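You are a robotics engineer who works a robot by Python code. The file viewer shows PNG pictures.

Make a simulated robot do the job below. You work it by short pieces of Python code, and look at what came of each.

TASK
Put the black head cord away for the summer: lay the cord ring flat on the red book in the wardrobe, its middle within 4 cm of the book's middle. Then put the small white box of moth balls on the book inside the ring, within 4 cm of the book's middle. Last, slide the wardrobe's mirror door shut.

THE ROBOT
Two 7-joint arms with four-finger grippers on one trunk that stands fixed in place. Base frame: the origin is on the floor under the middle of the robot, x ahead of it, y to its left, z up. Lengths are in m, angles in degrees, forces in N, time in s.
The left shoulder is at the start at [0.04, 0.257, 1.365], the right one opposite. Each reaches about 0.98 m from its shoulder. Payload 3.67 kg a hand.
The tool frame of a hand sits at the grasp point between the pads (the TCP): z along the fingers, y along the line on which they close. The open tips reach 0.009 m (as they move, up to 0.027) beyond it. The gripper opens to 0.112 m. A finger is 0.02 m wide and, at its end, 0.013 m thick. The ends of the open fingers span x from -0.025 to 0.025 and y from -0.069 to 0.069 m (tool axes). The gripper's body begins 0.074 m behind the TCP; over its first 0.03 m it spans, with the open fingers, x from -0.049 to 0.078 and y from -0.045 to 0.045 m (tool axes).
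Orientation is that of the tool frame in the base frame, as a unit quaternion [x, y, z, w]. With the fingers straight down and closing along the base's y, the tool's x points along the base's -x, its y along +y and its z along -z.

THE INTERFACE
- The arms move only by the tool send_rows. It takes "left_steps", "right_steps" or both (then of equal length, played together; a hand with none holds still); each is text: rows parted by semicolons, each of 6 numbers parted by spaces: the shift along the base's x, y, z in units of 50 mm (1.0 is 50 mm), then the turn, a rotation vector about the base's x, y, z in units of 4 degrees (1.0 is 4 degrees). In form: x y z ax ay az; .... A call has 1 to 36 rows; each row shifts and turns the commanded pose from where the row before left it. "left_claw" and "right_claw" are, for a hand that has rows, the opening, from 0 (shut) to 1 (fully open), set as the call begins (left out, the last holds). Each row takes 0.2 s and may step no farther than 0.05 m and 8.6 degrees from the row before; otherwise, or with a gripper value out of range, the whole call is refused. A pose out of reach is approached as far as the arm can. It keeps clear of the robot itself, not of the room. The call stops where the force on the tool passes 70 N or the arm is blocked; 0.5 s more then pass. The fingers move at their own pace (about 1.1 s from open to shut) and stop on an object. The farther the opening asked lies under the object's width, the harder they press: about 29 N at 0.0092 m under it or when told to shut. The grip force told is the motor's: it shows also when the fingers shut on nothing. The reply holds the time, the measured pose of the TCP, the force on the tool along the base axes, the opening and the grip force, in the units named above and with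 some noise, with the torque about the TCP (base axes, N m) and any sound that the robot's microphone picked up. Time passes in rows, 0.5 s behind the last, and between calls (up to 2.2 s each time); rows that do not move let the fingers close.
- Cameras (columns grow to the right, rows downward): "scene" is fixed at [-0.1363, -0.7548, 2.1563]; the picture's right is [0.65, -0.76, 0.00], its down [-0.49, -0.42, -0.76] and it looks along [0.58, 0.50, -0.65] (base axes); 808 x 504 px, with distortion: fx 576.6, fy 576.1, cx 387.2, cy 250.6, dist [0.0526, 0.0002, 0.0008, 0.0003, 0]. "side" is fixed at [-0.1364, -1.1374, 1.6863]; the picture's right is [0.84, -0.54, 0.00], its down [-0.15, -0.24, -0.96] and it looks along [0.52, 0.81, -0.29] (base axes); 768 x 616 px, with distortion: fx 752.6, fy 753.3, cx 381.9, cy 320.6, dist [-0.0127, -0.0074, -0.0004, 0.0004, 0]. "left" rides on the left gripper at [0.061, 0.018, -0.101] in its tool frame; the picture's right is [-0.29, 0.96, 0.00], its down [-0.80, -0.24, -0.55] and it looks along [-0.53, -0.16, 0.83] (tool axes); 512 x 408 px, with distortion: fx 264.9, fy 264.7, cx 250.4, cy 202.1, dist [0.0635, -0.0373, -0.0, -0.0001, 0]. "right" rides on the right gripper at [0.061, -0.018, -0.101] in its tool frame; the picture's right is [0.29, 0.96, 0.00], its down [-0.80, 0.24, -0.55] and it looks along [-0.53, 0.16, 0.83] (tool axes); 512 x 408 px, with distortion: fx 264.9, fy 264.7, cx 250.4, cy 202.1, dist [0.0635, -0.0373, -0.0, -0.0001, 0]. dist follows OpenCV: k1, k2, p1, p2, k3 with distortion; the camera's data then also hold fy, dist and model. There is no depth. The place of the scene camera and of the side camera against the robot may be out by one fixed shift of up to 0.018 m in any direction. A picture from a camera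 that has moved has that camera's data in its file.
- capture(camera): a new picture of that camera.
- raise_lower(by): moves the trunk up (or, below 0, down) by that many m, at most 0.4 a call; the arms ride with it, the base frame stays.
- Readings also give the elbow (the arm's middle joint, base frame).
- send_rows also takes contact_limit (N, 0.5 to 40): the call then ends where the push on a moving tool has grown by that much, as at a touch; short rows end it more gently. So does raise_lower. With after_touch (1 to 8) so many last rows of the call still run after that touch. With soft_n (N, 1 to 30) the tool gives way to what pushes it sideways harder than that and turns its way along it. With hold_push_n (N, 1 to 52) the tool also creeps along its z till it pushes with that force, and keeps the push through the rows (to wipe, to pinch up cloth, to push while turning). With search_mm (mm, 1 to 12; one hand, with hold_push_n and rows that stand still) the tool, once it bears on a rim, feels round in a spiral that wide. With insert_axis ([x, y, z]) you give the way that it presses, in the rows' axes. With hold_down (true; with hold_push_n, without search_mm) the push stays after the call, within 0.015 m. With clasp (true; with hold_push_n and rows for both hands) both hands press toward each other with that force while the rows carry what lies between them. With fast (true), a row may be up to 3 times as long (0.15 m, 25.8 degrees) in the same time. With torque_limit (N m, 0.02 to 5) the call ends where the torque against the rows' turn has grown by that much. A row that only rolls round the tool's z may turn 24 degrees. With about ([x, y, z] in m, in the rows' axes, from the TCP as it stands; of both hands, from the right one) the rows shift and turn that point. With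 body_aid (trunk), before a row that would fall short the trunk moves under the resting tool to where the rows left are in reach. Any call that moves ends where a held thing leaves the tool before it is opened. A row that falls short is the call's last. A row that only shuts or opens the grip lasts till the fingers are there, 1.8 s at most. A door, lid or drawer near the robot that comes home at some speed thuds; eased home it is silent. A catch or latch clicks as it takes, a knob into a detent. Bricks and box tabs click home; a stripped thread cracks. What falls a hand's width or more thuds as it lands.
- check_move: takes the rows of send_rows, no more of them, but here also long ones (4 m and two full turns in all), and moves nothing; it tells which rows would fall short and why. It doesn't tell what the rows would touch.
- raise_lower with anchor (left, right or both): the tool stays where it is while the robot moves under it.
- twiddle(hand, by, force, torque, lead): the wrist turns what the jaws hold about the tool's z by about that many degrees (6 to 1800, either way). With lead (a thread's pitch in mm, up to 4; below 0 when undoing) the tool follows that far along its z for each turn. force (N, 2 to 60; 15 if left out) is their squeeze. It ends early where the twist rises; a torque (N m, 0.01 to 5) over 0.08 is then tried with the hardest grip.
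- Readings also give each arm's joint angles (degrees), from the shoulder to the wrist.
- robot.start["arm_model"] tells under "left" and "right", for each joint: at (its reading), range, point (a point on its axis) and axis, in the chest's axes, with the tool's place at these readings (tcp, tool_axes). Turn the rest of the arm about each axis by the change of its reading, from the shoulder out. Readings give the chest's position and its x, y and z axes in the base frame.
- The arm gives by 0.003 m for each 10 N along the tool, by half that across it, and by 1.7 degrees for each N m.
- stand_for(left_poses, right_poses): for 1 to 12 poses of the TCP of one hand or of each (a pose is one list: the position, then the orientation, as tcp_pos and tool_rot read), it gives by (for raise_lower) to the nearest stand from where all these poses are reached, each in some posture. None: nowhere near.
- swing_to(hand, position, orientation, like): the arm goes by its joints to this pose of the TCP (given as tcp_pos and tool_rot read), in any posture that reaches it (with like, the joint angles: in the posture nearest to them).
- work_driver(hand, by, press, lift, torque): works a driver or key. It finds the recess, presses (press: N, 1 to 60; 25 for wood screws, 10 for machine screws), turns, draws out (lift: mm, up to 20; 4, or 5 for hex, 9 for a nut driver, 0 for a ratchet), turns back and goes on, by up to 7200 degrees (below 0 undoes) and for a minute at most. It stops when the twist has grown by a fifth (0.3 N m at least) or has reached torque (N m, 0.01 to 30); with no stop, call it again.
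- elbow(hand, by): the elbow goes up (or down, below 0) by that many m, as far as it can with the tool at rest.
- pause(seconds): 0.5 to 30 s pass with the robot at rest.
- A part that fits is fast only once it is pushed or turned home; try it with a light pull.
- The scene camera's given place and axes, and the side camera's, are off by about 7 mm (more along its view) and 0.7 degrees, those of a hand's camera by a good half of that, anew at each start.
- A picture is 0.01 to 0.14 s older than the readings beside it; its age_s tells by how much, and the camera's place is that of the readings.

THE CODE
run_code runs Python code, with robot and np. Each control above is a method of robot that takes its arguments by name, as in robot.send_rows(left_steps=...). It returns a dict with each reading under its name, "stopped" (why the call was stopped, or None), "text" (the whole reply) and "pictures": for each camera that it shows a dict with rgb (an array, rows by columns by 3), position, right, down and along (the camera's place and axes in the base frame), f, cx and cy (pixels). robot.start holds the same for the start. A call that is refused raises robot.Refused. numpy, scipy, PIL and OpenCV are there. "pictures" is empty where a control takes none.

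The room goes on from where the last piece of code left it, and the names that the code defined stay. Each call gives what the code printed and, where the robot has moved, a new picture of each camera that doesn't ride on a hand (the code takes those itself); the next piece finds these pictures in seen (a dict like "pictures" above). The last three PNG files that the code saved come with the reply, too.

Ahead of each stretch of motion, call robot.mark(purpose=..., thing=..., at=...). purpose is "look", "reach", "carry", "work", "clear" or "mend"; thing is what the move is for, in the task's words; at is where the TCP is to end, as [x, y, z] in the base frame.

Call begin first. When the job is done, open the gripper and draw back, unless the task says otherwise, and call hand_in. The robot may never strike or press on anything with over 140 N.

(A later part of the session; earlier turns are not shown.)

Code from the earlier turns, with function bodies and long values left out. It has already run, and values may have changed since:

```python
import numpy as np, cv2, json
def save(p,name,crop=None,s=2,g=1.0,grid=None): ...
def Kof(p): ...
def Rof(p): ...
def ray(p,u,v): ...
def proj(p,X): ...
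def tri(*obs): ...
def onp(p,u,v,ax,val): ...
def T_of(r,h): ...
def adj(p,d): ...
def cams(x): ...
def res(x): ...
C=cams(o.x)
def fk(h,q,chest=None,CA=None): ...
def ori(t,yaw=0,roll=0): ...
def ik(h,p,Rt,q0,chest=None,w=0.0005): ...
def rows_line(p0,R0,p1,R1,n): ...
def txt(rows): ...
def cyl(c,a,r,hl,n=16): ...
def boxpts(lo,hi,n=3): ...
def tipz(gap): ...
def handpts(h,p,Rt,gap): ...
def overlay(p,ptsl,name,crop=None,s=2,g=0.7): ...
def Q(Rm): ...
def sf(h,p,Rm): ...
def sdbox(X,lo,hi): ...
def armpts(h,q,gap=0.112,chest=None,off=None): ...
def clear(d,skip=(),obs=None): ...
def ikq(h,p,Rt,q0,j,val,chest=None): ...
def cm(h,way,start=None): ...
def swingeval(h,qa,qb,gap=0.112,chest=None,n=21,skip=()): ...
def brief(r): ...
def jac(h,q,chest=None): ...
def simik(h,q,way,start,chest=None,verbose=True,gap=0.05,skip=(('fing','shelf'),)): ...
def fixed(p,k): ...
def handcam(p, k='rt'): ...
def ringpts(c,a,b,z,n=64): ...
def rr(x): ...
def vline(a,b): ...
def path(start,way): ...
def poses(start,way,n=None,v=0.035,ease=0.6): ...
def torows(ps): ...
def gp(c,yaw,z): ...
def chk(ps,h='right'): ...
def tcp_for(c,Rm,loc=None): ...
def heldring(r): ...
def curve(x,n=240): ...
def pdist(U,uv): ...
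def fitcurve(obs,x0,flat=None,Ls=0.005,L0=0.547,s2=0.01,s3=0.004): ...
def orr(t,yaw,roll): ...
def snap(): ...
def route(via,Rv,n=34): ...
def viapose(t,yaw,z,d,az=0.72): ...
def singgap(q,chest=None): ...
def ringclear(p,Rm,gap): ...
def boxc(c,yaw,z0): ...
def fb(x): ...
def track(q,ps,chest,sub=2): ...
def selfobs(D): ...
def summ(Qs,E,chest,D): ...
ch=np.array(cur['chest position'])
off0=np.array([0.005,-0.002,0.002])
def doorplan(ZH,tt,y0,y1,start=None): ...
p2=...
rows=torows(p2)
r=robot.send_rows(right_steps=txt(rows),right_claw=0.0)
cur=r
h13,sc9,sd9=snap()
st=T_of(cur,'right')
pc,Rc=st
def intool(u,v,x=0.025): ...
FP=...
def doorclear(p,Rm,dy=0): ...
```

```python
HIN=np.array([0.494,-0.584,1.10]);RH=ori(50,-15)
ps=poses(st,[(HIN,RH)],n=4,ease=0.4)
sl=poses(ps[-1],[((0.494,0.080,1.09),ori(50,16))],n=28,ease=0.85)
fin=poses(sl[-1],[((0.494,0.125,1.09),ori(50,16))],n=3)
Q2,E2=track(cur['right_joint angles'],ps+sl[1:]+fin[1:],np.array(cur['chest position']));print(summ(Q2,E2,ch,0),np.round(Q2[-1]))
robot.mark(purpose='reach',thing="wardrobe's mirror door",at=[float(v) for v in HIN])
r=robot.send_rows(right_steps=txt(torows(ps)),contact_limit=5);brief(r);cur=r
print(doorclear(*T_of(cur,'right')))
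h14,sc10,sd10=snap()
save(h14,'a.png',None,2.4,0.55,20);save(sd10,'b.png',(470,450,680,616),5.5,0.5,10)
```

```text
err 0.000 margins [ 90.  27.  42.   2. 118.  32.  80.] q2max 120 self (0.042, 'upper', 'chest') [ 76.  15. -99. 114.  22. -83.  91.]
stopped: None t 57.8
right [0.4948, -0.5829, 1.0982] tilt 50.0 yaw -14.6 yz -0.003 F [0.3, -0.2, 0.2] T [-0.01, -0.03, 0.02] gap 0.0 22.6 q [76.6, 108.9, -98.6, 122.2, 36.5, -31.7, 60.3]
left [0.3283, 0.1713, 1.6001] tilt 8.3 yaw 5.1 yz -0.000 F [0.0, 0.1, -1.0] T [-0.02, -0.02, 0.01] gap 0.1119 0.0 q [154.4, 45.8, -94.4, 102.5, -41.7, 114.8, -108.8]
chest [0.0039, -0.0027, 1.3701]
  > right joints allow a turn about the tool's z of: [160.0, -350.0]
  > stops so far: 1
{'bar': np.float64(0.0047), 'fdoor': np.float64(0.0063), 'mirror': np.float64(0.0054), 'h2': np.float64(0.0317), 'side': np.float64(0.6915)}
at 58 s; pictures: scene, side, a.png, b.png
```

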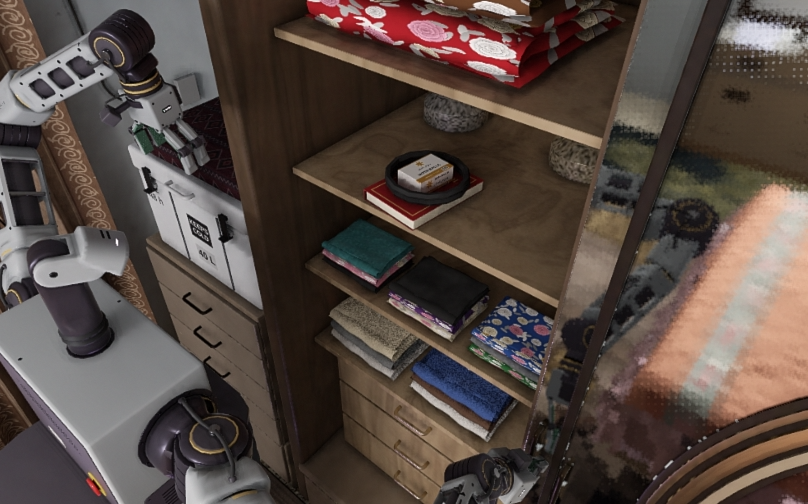

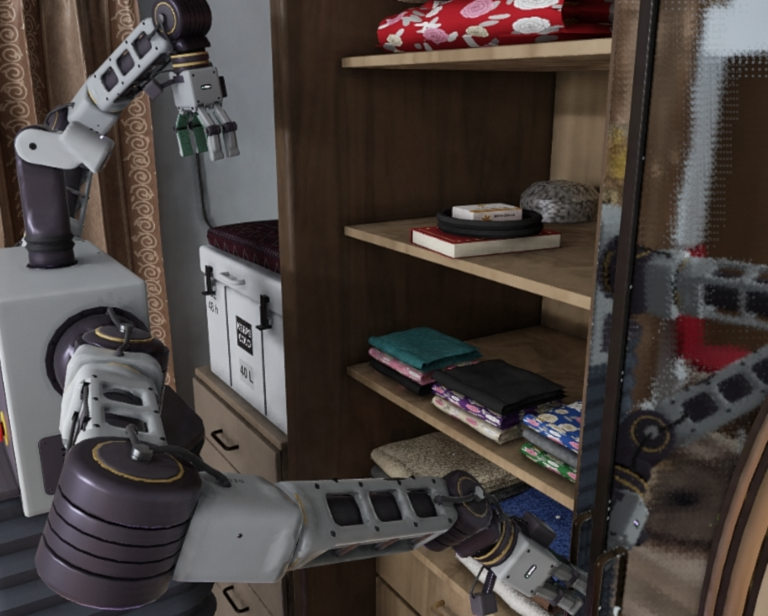

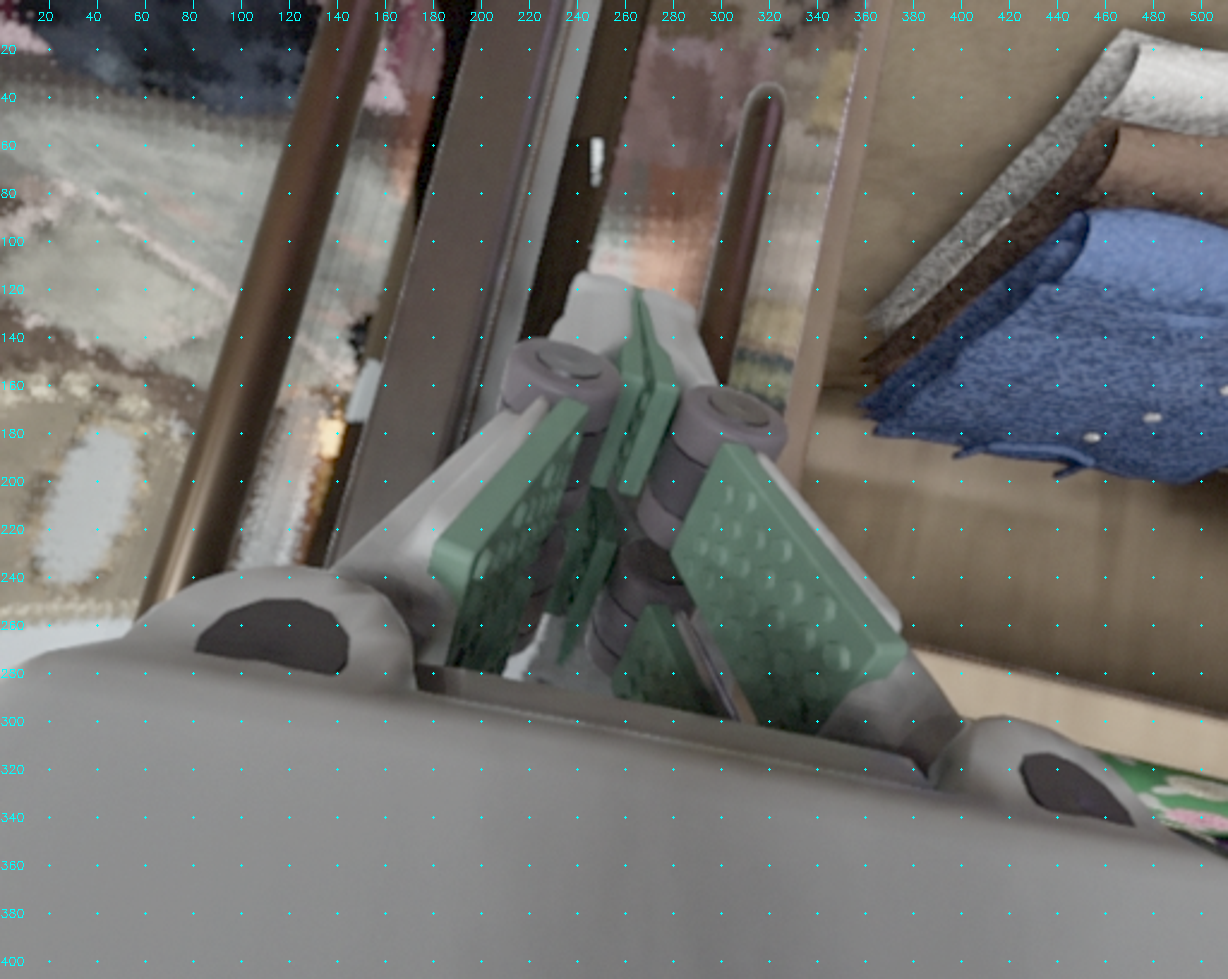

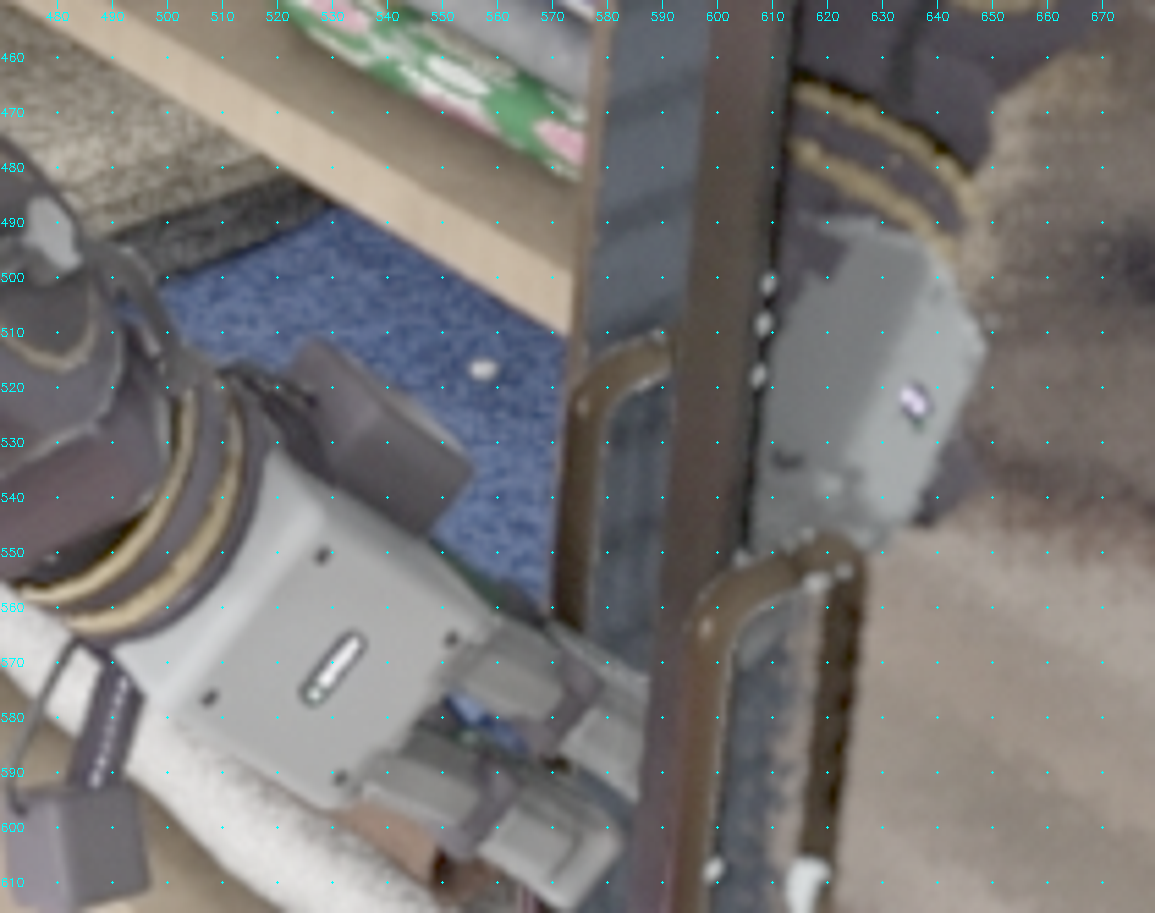

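```python
print(tri((h13,288,52),(h14,319,41),(C['sc'],522.5,479)))
st=T_of(cur,'right')
sl=poses(st,[((0.494,0.078,1.09),ori(50,16))],n=28,ease=0.85)
print(chk(sl),np.round([r[1]*50 for r in torows(sl)]))
robot.mark(purpose='work',thing="wardrobe's mirror door",at=[0.494,0.107,1.09])
r=robot.send_rows(right_steps=txt(torows(sl)));brief(r);cur=r
h15,sc11,sd11=snap()
save(h15,'a.png',None,2.4,0.55,20);save(sc11,'b.png',(180,200,420,440),4.5,0.5,10);save(sd11,'c.png',(230,280,430,480),5.5,0.5,10)
```

```text
(array([ 0.5216, -0.5646,  1.0003]), [array([0.4, 1.5]), array([3.8, 0.3]), array([1. , 1.2])])
every row is in reach [ 6. 10. 13. 17. 20. 23. 25. 27. 29. 31. 32. 33. 33. 34. 34. 33. 33. 32.
 31. 29. 27. 25. 23. 20. 17. 13. 10.  6.]
stopped: None t 63.7
right [0.495, 0.0754, 1.0913] tilt 50.0 yaw 14.9 yz 0.004 F [4.3, -7.3, -1.1] T [0.04, 0.07, -0.23] gap 0.0 22.3 q [76.4, 23.1, -99.4, 121.2, 21.0, -82.4, 91.5]
left [0.3277, 0.1718, 1.5996] tilt 8.3 yaw 5.0 yz -0.002 F [0.7, 0.5, -0.5] T [0.01, 0.01, -0.01] gap 0.1119 0.0 q [154.5, 45.8, -94.1, 102.5, -41.5, 115.0, -108.5]
chest [0.0054, 0.0003, 1.3699]
  > right joints allow a turn about the tool's z of: [150.0, -210.0]
  > stops so far: 1
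at 64 s; pictures: scene, side, a.png, b.png, c.png
```

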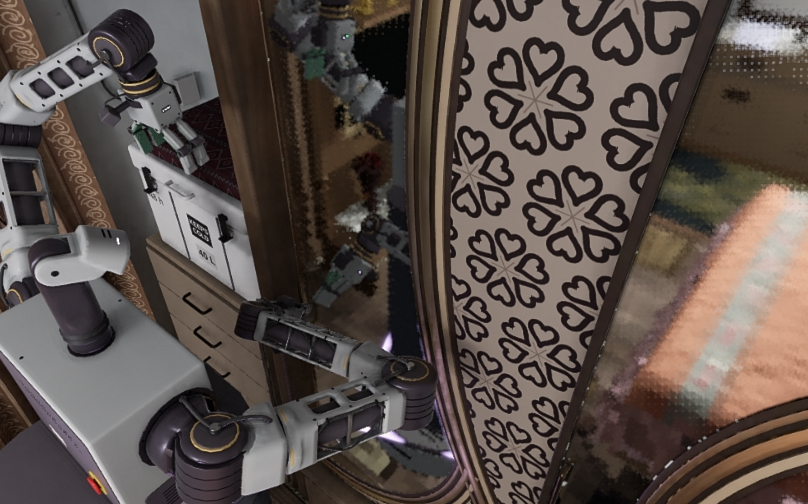

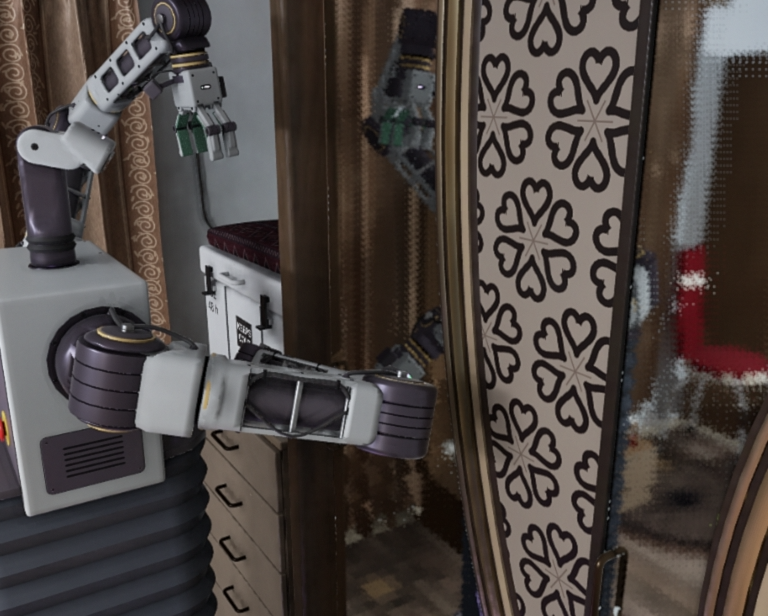

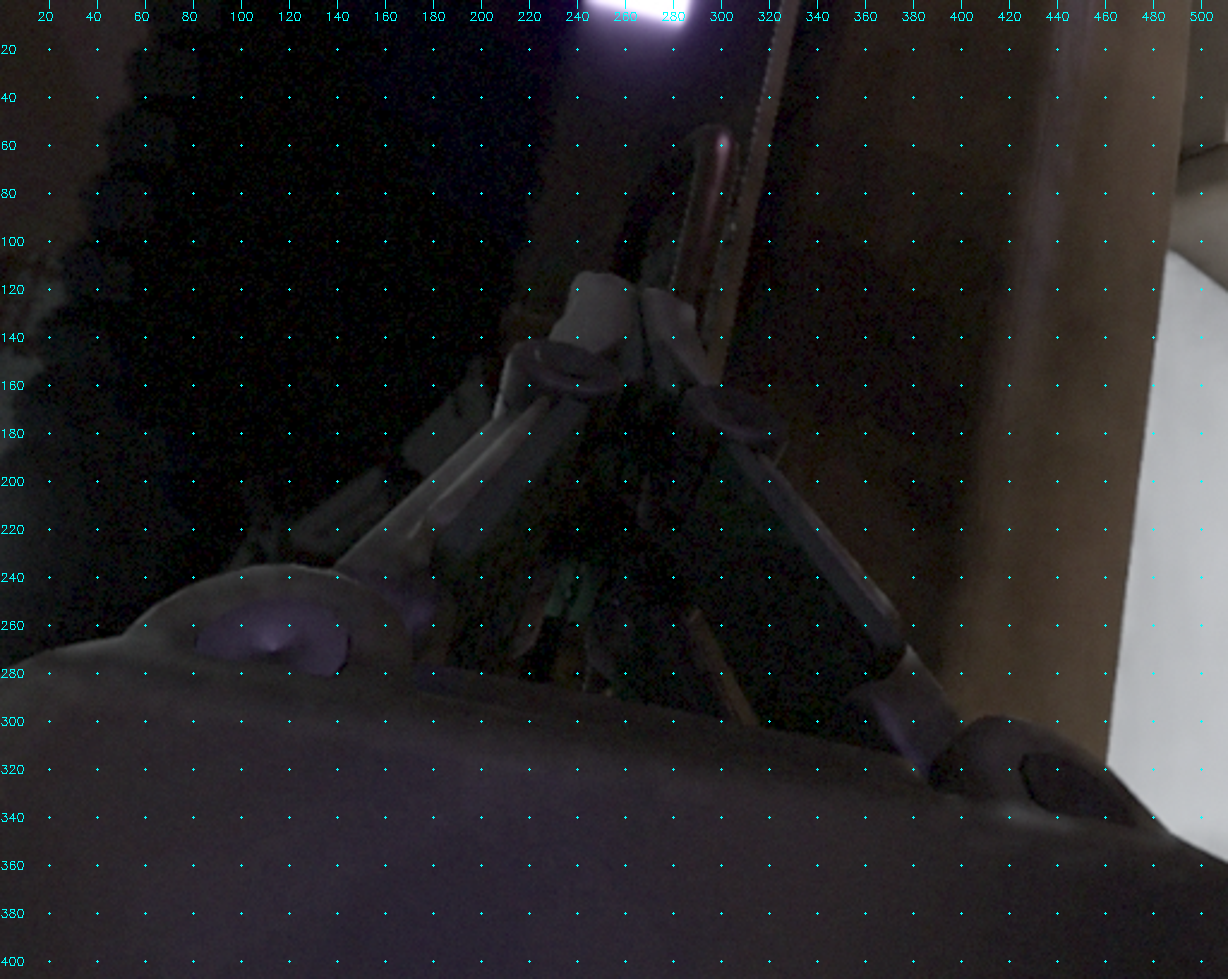

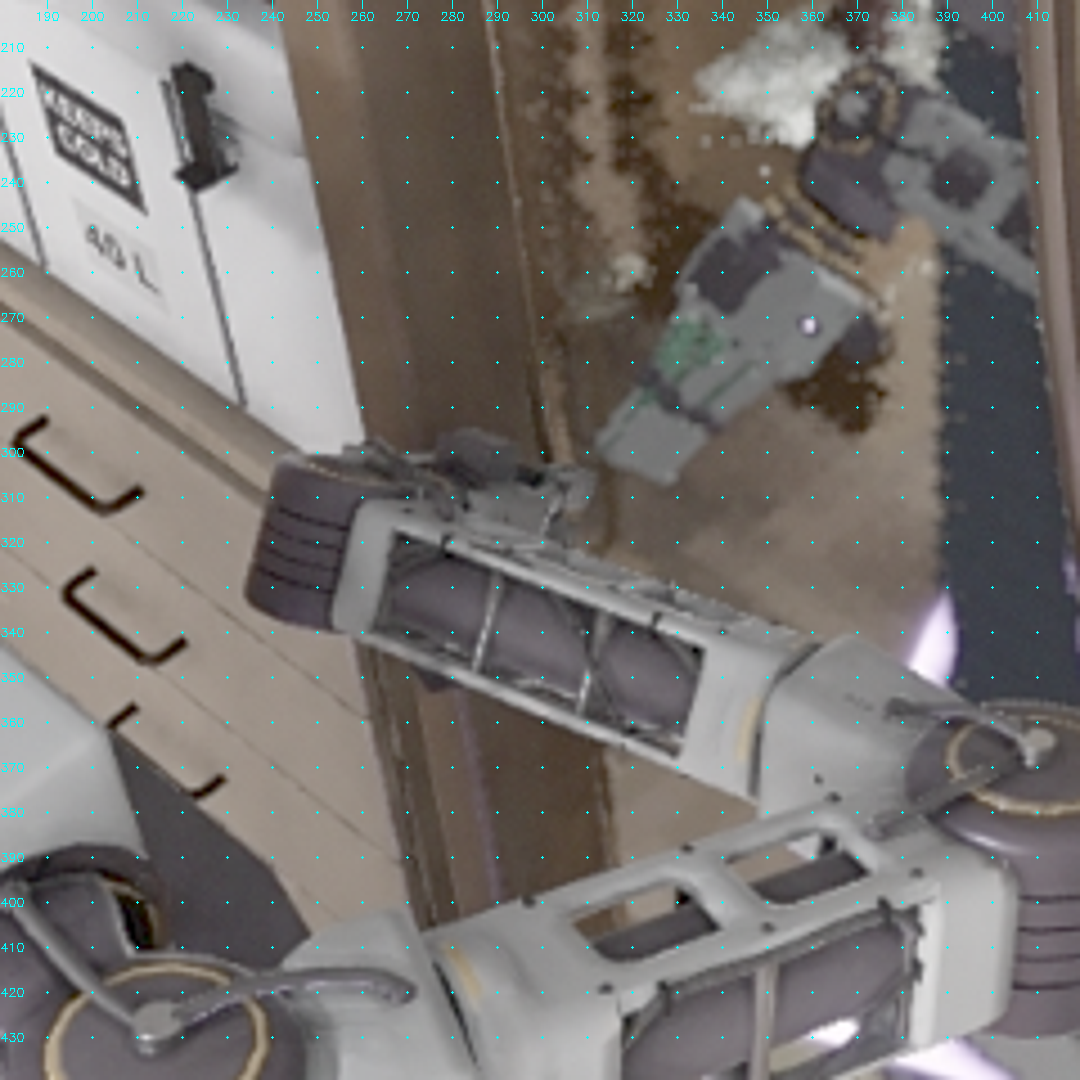

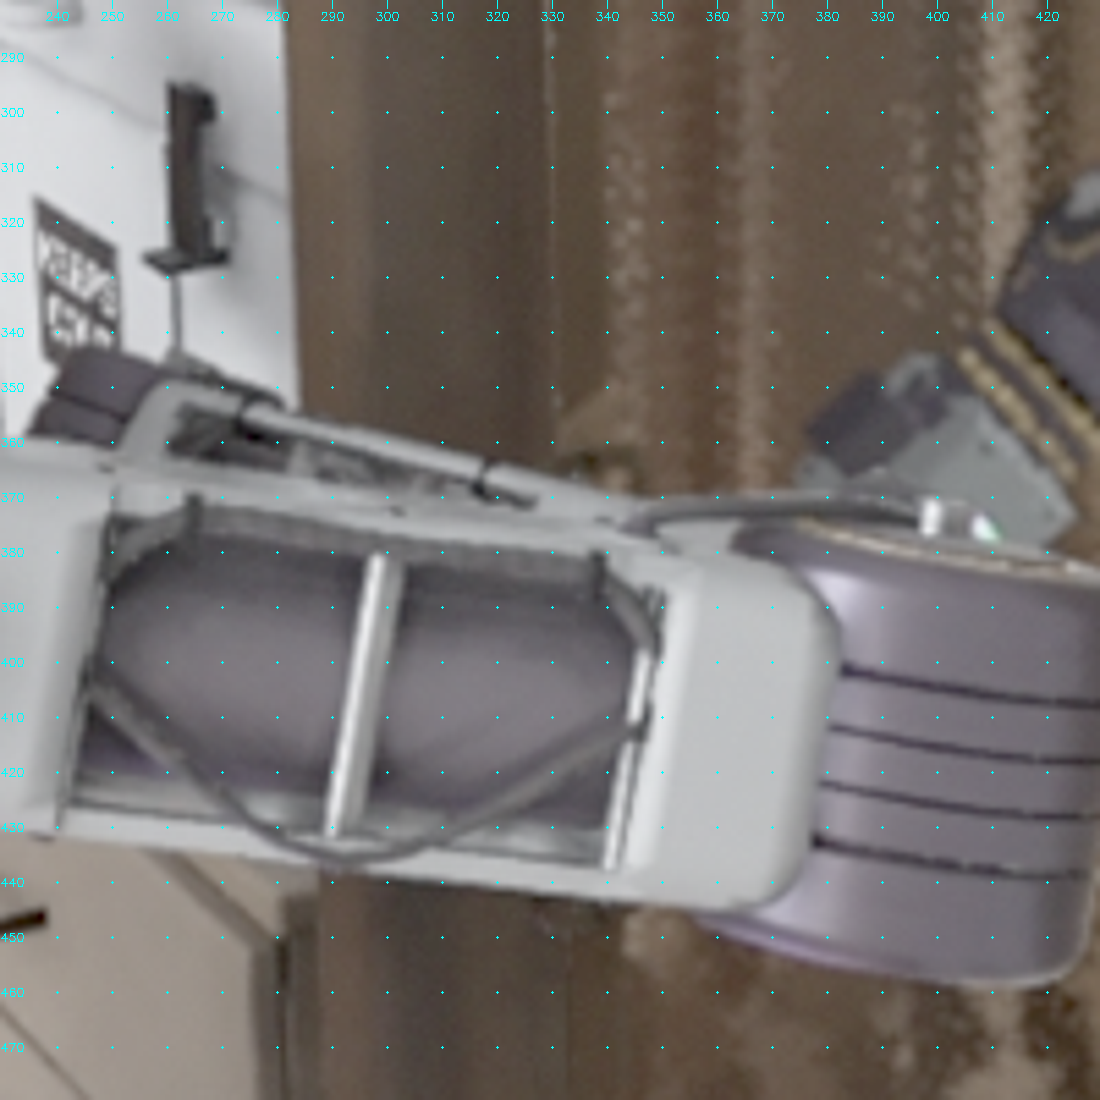

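```python
print('door edge now',onp(h15,324,30,0,0.539),onp(sd11,327,290,0,0.539))
robot.mark(purpose='work',thing="wardrobe's mirror door",at=[0.495,0.107,1.091])
r=robot.send_rows(right_steps='; '.join(['0 0.08 0 0 0 0']*12),contact_limit=12);brief(r);cur=r
h16,sc12,sd12=snap()
save(h16,'a.png',None,2.4,0.4,20);save(sc12,'b.png',(200,0,380,300),3.5,0.5,10);save(sd12,'c.png',(250,100,410,330),4.5,0.5,10)
```

```text
door edge now [0.539  0.123  0.9558] [0.539  0.1309 1.3244]
stopped: stopped in row 12 (right hand): the force on the tool changed by as much as was asked; the commanded pose now lies on the row's line, as far along as the tool got t 66.6
right [0.4936, 0.1127, 1.0914] tilt 50.1 yaw 14.9 yz 0.002 F [1.1, -6.9, 0.6] T [0.06, 0.03, -0.2] gap 0.0 22.7 q [75.7, 17.1, -98.6, 116.6, 21.4, -84.0, 91.8]
left [0.3269, 0.1753, 1.598] tilt 8.3 yaw 5.0 yz -0.006 F [0.5, 0.2, 0.1] T [0.0, -0.04, 0.02] gap 0.1119 0.0 q [154.5, 45.8, -94.1, 102.4, -41.5, 115.0, -108.6]
chest [0.0047, 0.0017, 1.369]
  > right joints allow a turn about the tool's z of: [140.0, -210.0]
  > heard: thud
  > stops so far: 1
  > stopped in row 12 (right hand): the force on the tool changed by as much as was asked; the commanded pose now lies on the row's line, as far along as the tool got
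at 67 s; pictures: scene, side, a.png, b.png, c.png
```

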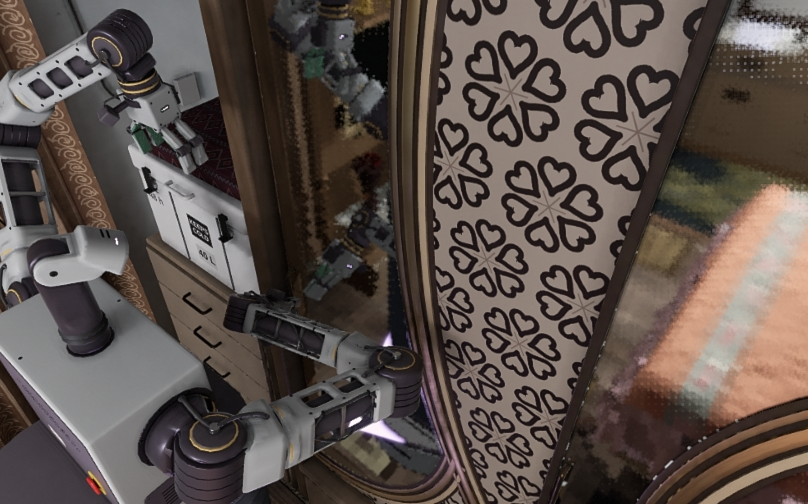

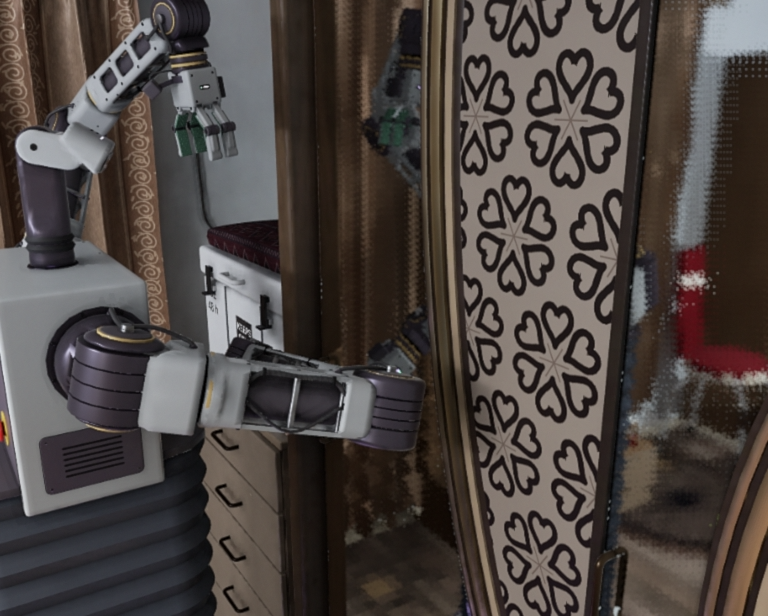

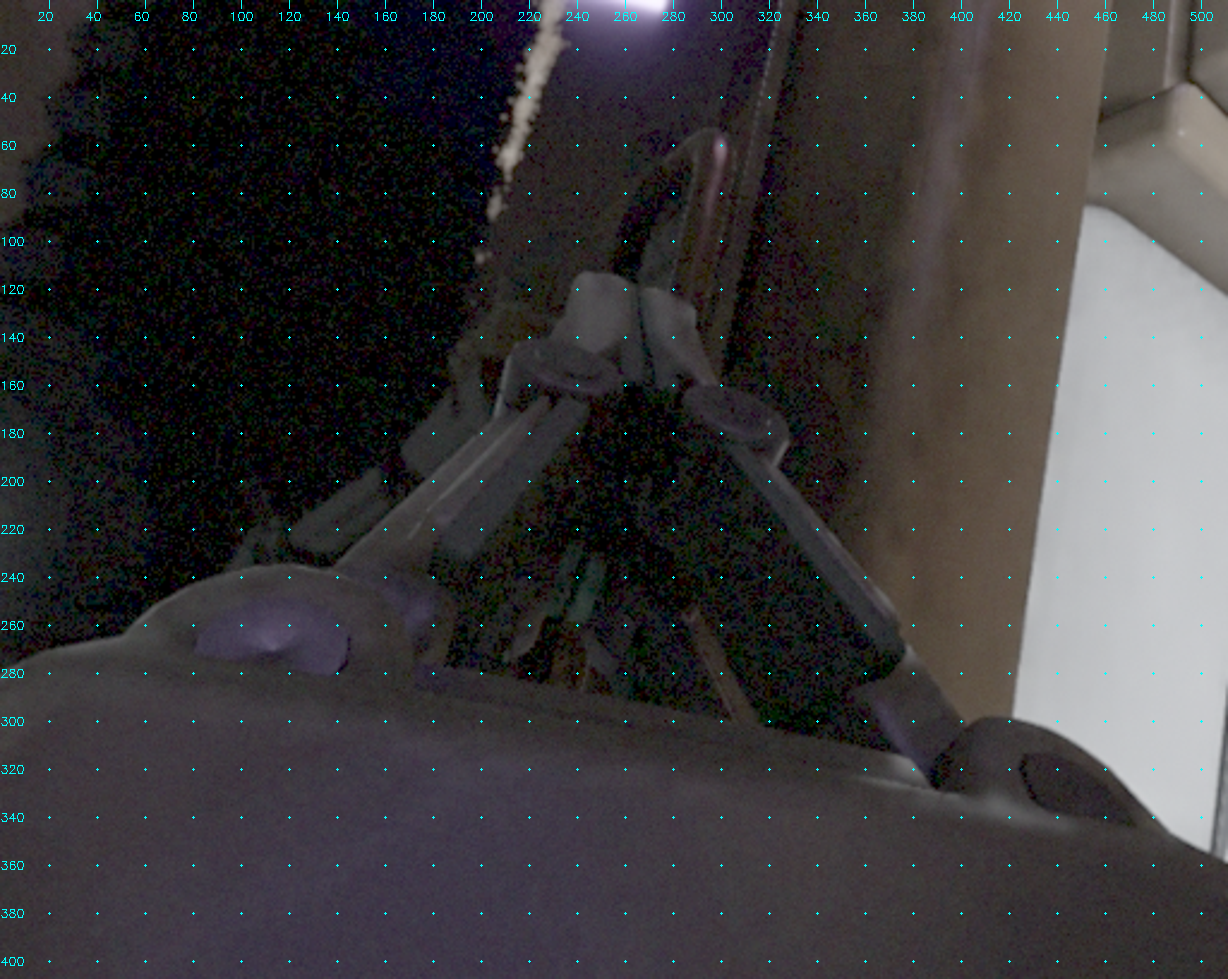

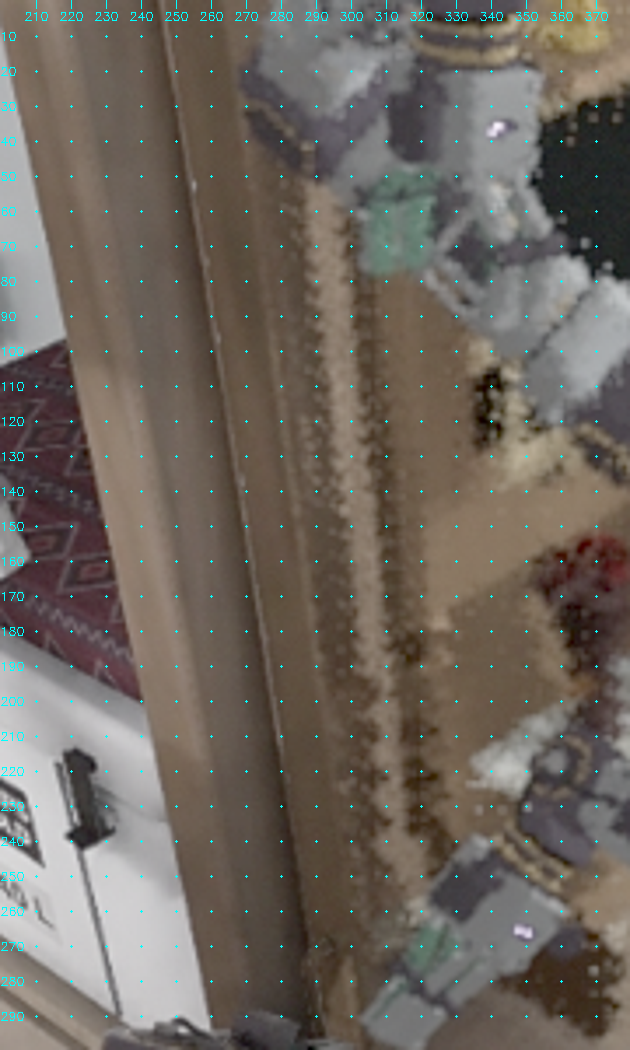

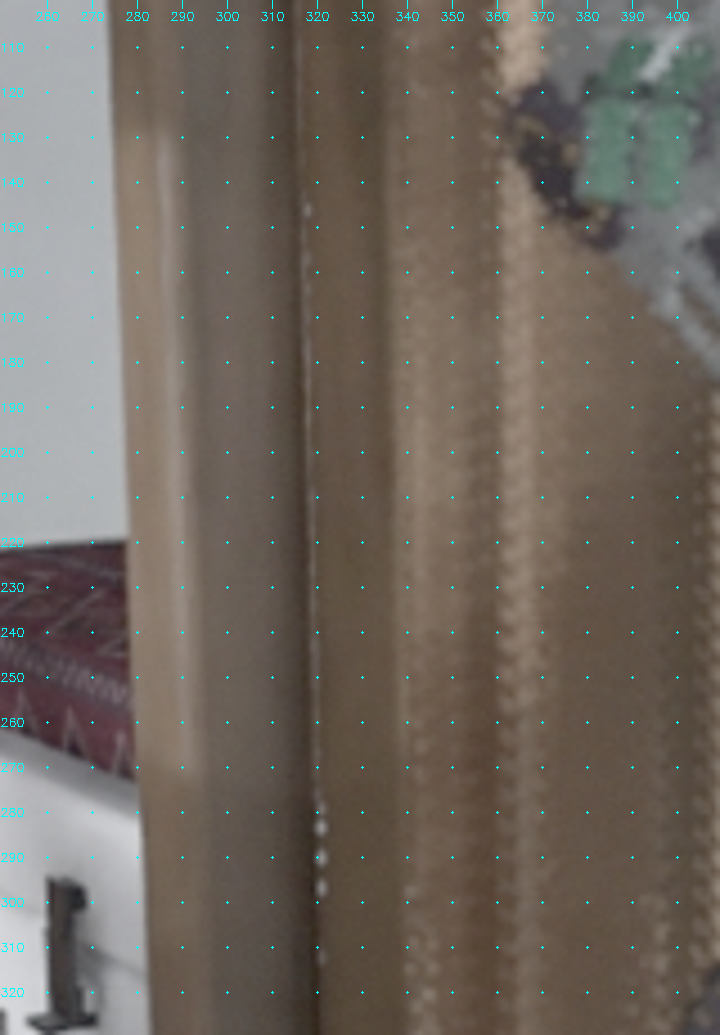

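```python
print('door edge',onp(h16,324,30,0,0.539),onp(sd12,319,290,0,0.539),onp(sc12,277,200,0,0.539))
st=T_of(cur,'right');END=np.array([0.42,0.06,1.15])
pa=poses(st,[(st[0]+[-0.006,-0.016,0.002],st[1]),(st[0]+[-0.035,-0.033,0.02],st[1])],n=3,ease=0.3)
pb=poses(pa[-1],[(END,ori(50,15))],n=6,ease=0.5)
Q2,E2=track(cur['right_joint angles'],pa+pb[1:],np.array(cur['chest position']));print(summ(Q2,E2,ch,0),np.round(Q2[-1]),clear(armpts('right',Q2[-1],0.112,ch,off0),['chest','ped'])[0],chk(pa+pb[1:]))
print([doorclear(*a,0.70)['bar'] for a in pa])
robot.mark(purpose='clear',thing="wardrobe's mirror door",at=[float(v) for v in END])
r=robot.send_rows(right_steps=txt(torows(pa)));brief(r)
r=robot.send_rows(right_steps=txt(torows(pb)),right_claw=1.0);brief(r);cur=r
h17,sc13,sd13=snap()
save(h17,'a.png',None,2.4,0.45,20)
def shift(a,b,box):
    x0,y0,x1,y1=box;A=cv2.cvtColor(a['rgb'],cv2.COLOR_RGB2GRAY)[y0:y1,x0:x1].astype(np.float32);B=cv2.cvtColor(b['rgb'],cv2.COLOR_RGB2GRAY)[y0:y1,x0:x1].astype(np.float32);return cv2.phaseCorrelate(A,B)
print('door since shut',shift(sd12,sd13,(470,20,598,276)),'front door since start',shift(C['sd'],sd13,(690,430,768,616)))
```

```text
door edge [0.539  0.1612 0.9535] [0.539  0.1648 1.317 ] [0.539  0.1608 1.3795]
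err 0.000 margins [ 91.  40.  48.   9. 138.  20.  78.] q2max 24 self (0.038, 'upper', 'chest') [ 79.  24. -95. 135.  26. -95.  94.] (0.048, 'fing', 'side') every row is in reach
[np.float64(-0.0013), np.float64(0.0125), np.float64(0.0248), np.float64(0.0366)]
stopped: None t 68.3
right [0.4572, 0.0801, 1.1101] tilt 50.1 yaw 15.9 yz 0.003 F [0.1, -0.4, 0.2] T [0.01, 0.0, 0.01] gap 0.0 22.8 q [76.8, 22.4, -98.6, 126.6, 21.7, -87.5, 92.6]
left [0.3276, 0.1739, 1.5995] tilt 8.3 yaw 5.0 yz -0.004 F [0.3, 0.0, 0.1] T [0.03, -0.01, -0.02] gap 0.1119 0.0 q [154.4, 45.7, -94.1, 102.3, -41.5, 115.1, -108.6]
chest [0.0047, 0.0016, 1.3687]
  > right joints allow a turn about the tool's z of: [150.0, -220.0]
  > stops so far: 1
stopped: None t 70.0
right [0.4188, 0.0591, 1.1484] tilt 49.8 yaw 16.0 yz 0.003 F [-0.5, 0.2, -0.3] T [-0.02, -0.04, -0.02] gap 0.1119 0.1 q [79.1, 24.4, -95.4, 135.1, 26.0, -93.9, 93.4]
left [0.3276, 0.1737, 1.5996] tilt 8.3 yaw 5.0 yz -0.004 F [-0.3, -0.5, 0.1] T [0.01, 0.03, -0.01] gap 0.1119 0.0 q [154.5, 45.5, -94.0, 101.9, -41.5, 115.3, -108.7]
chest [0.003, -0.0004, 1.3653]
  > right joints allow a turn about the tool's z of: [150.0, -260.0]
  > stops so far: 1
door since shut ((0.007298687681846161, 0.0017011209507131753), 1.0016091204015538) front door since start ((-0.01729565133238964, 0.0004939171398348208), 0.9988633243987958)
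at 70 s; pictures: scene, side, a.png
```

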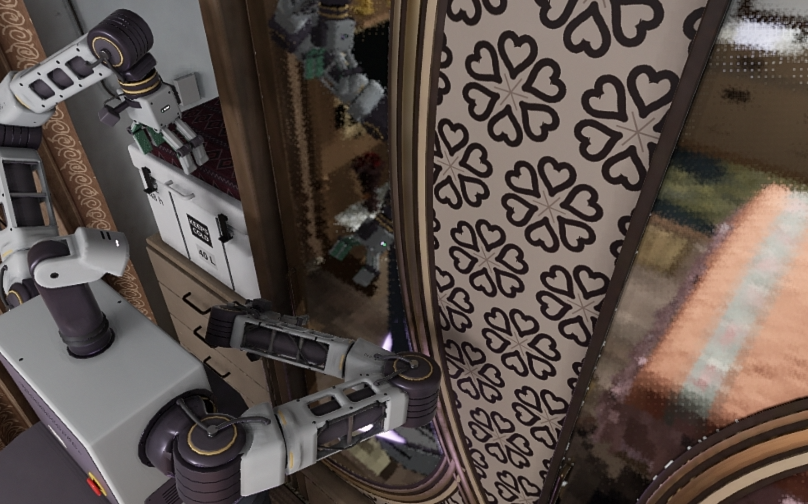

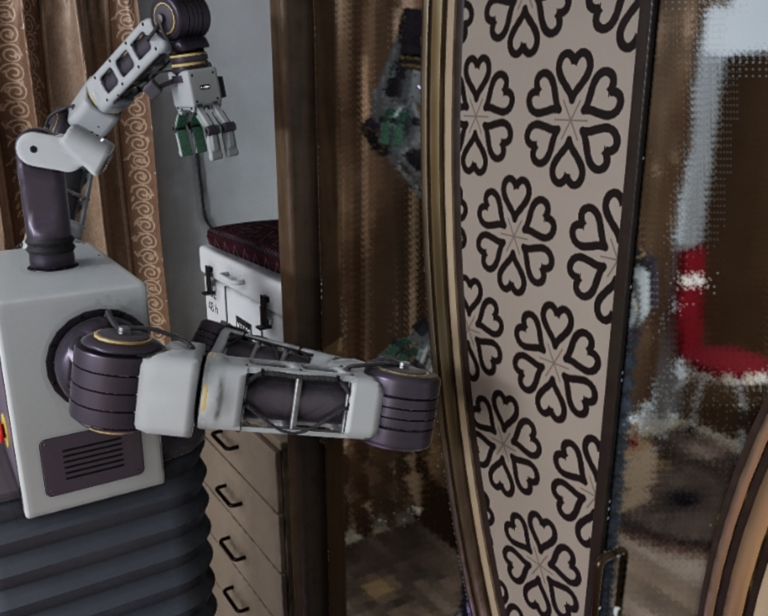

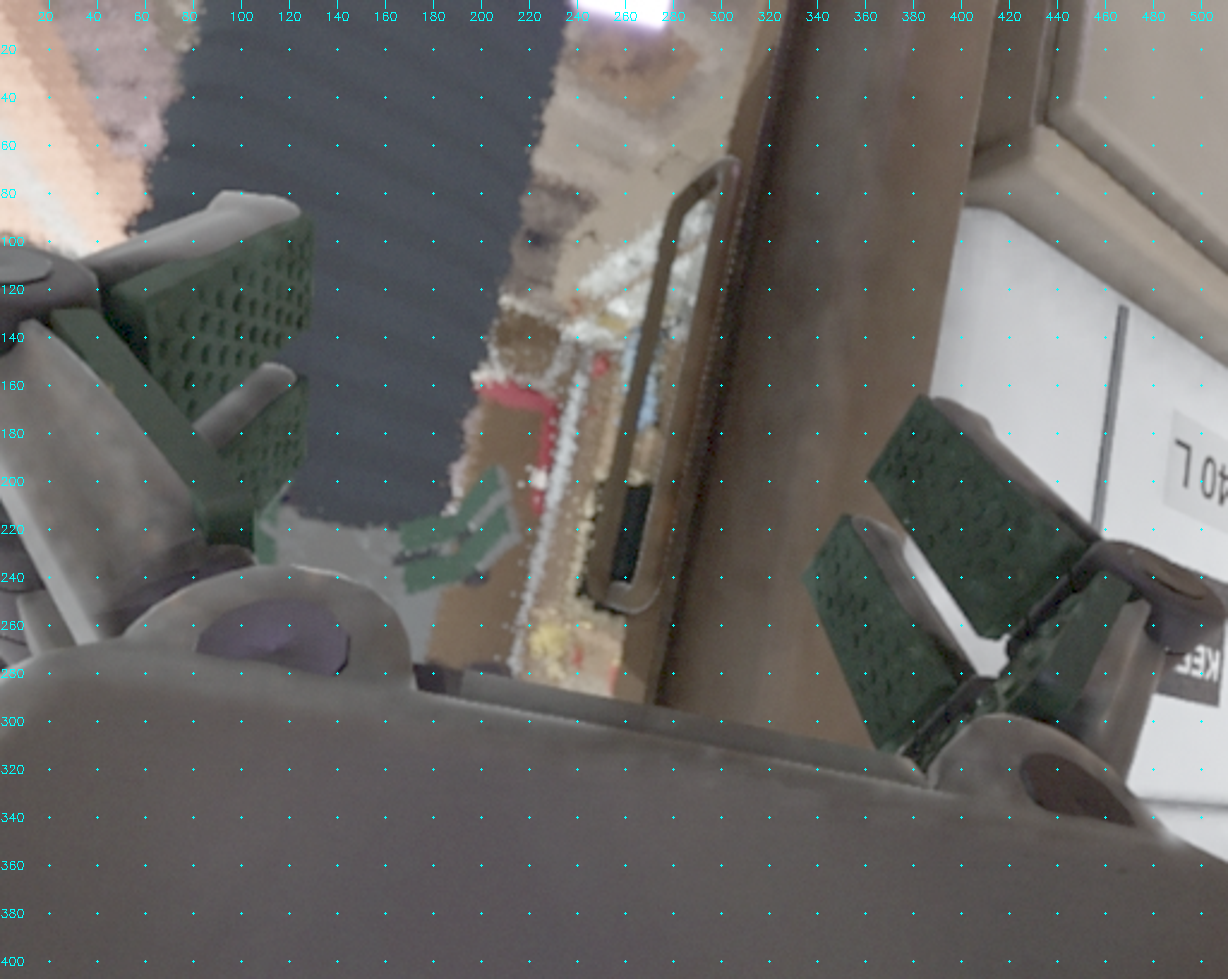

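Request:
hand_in()

```text
Handed in.
```

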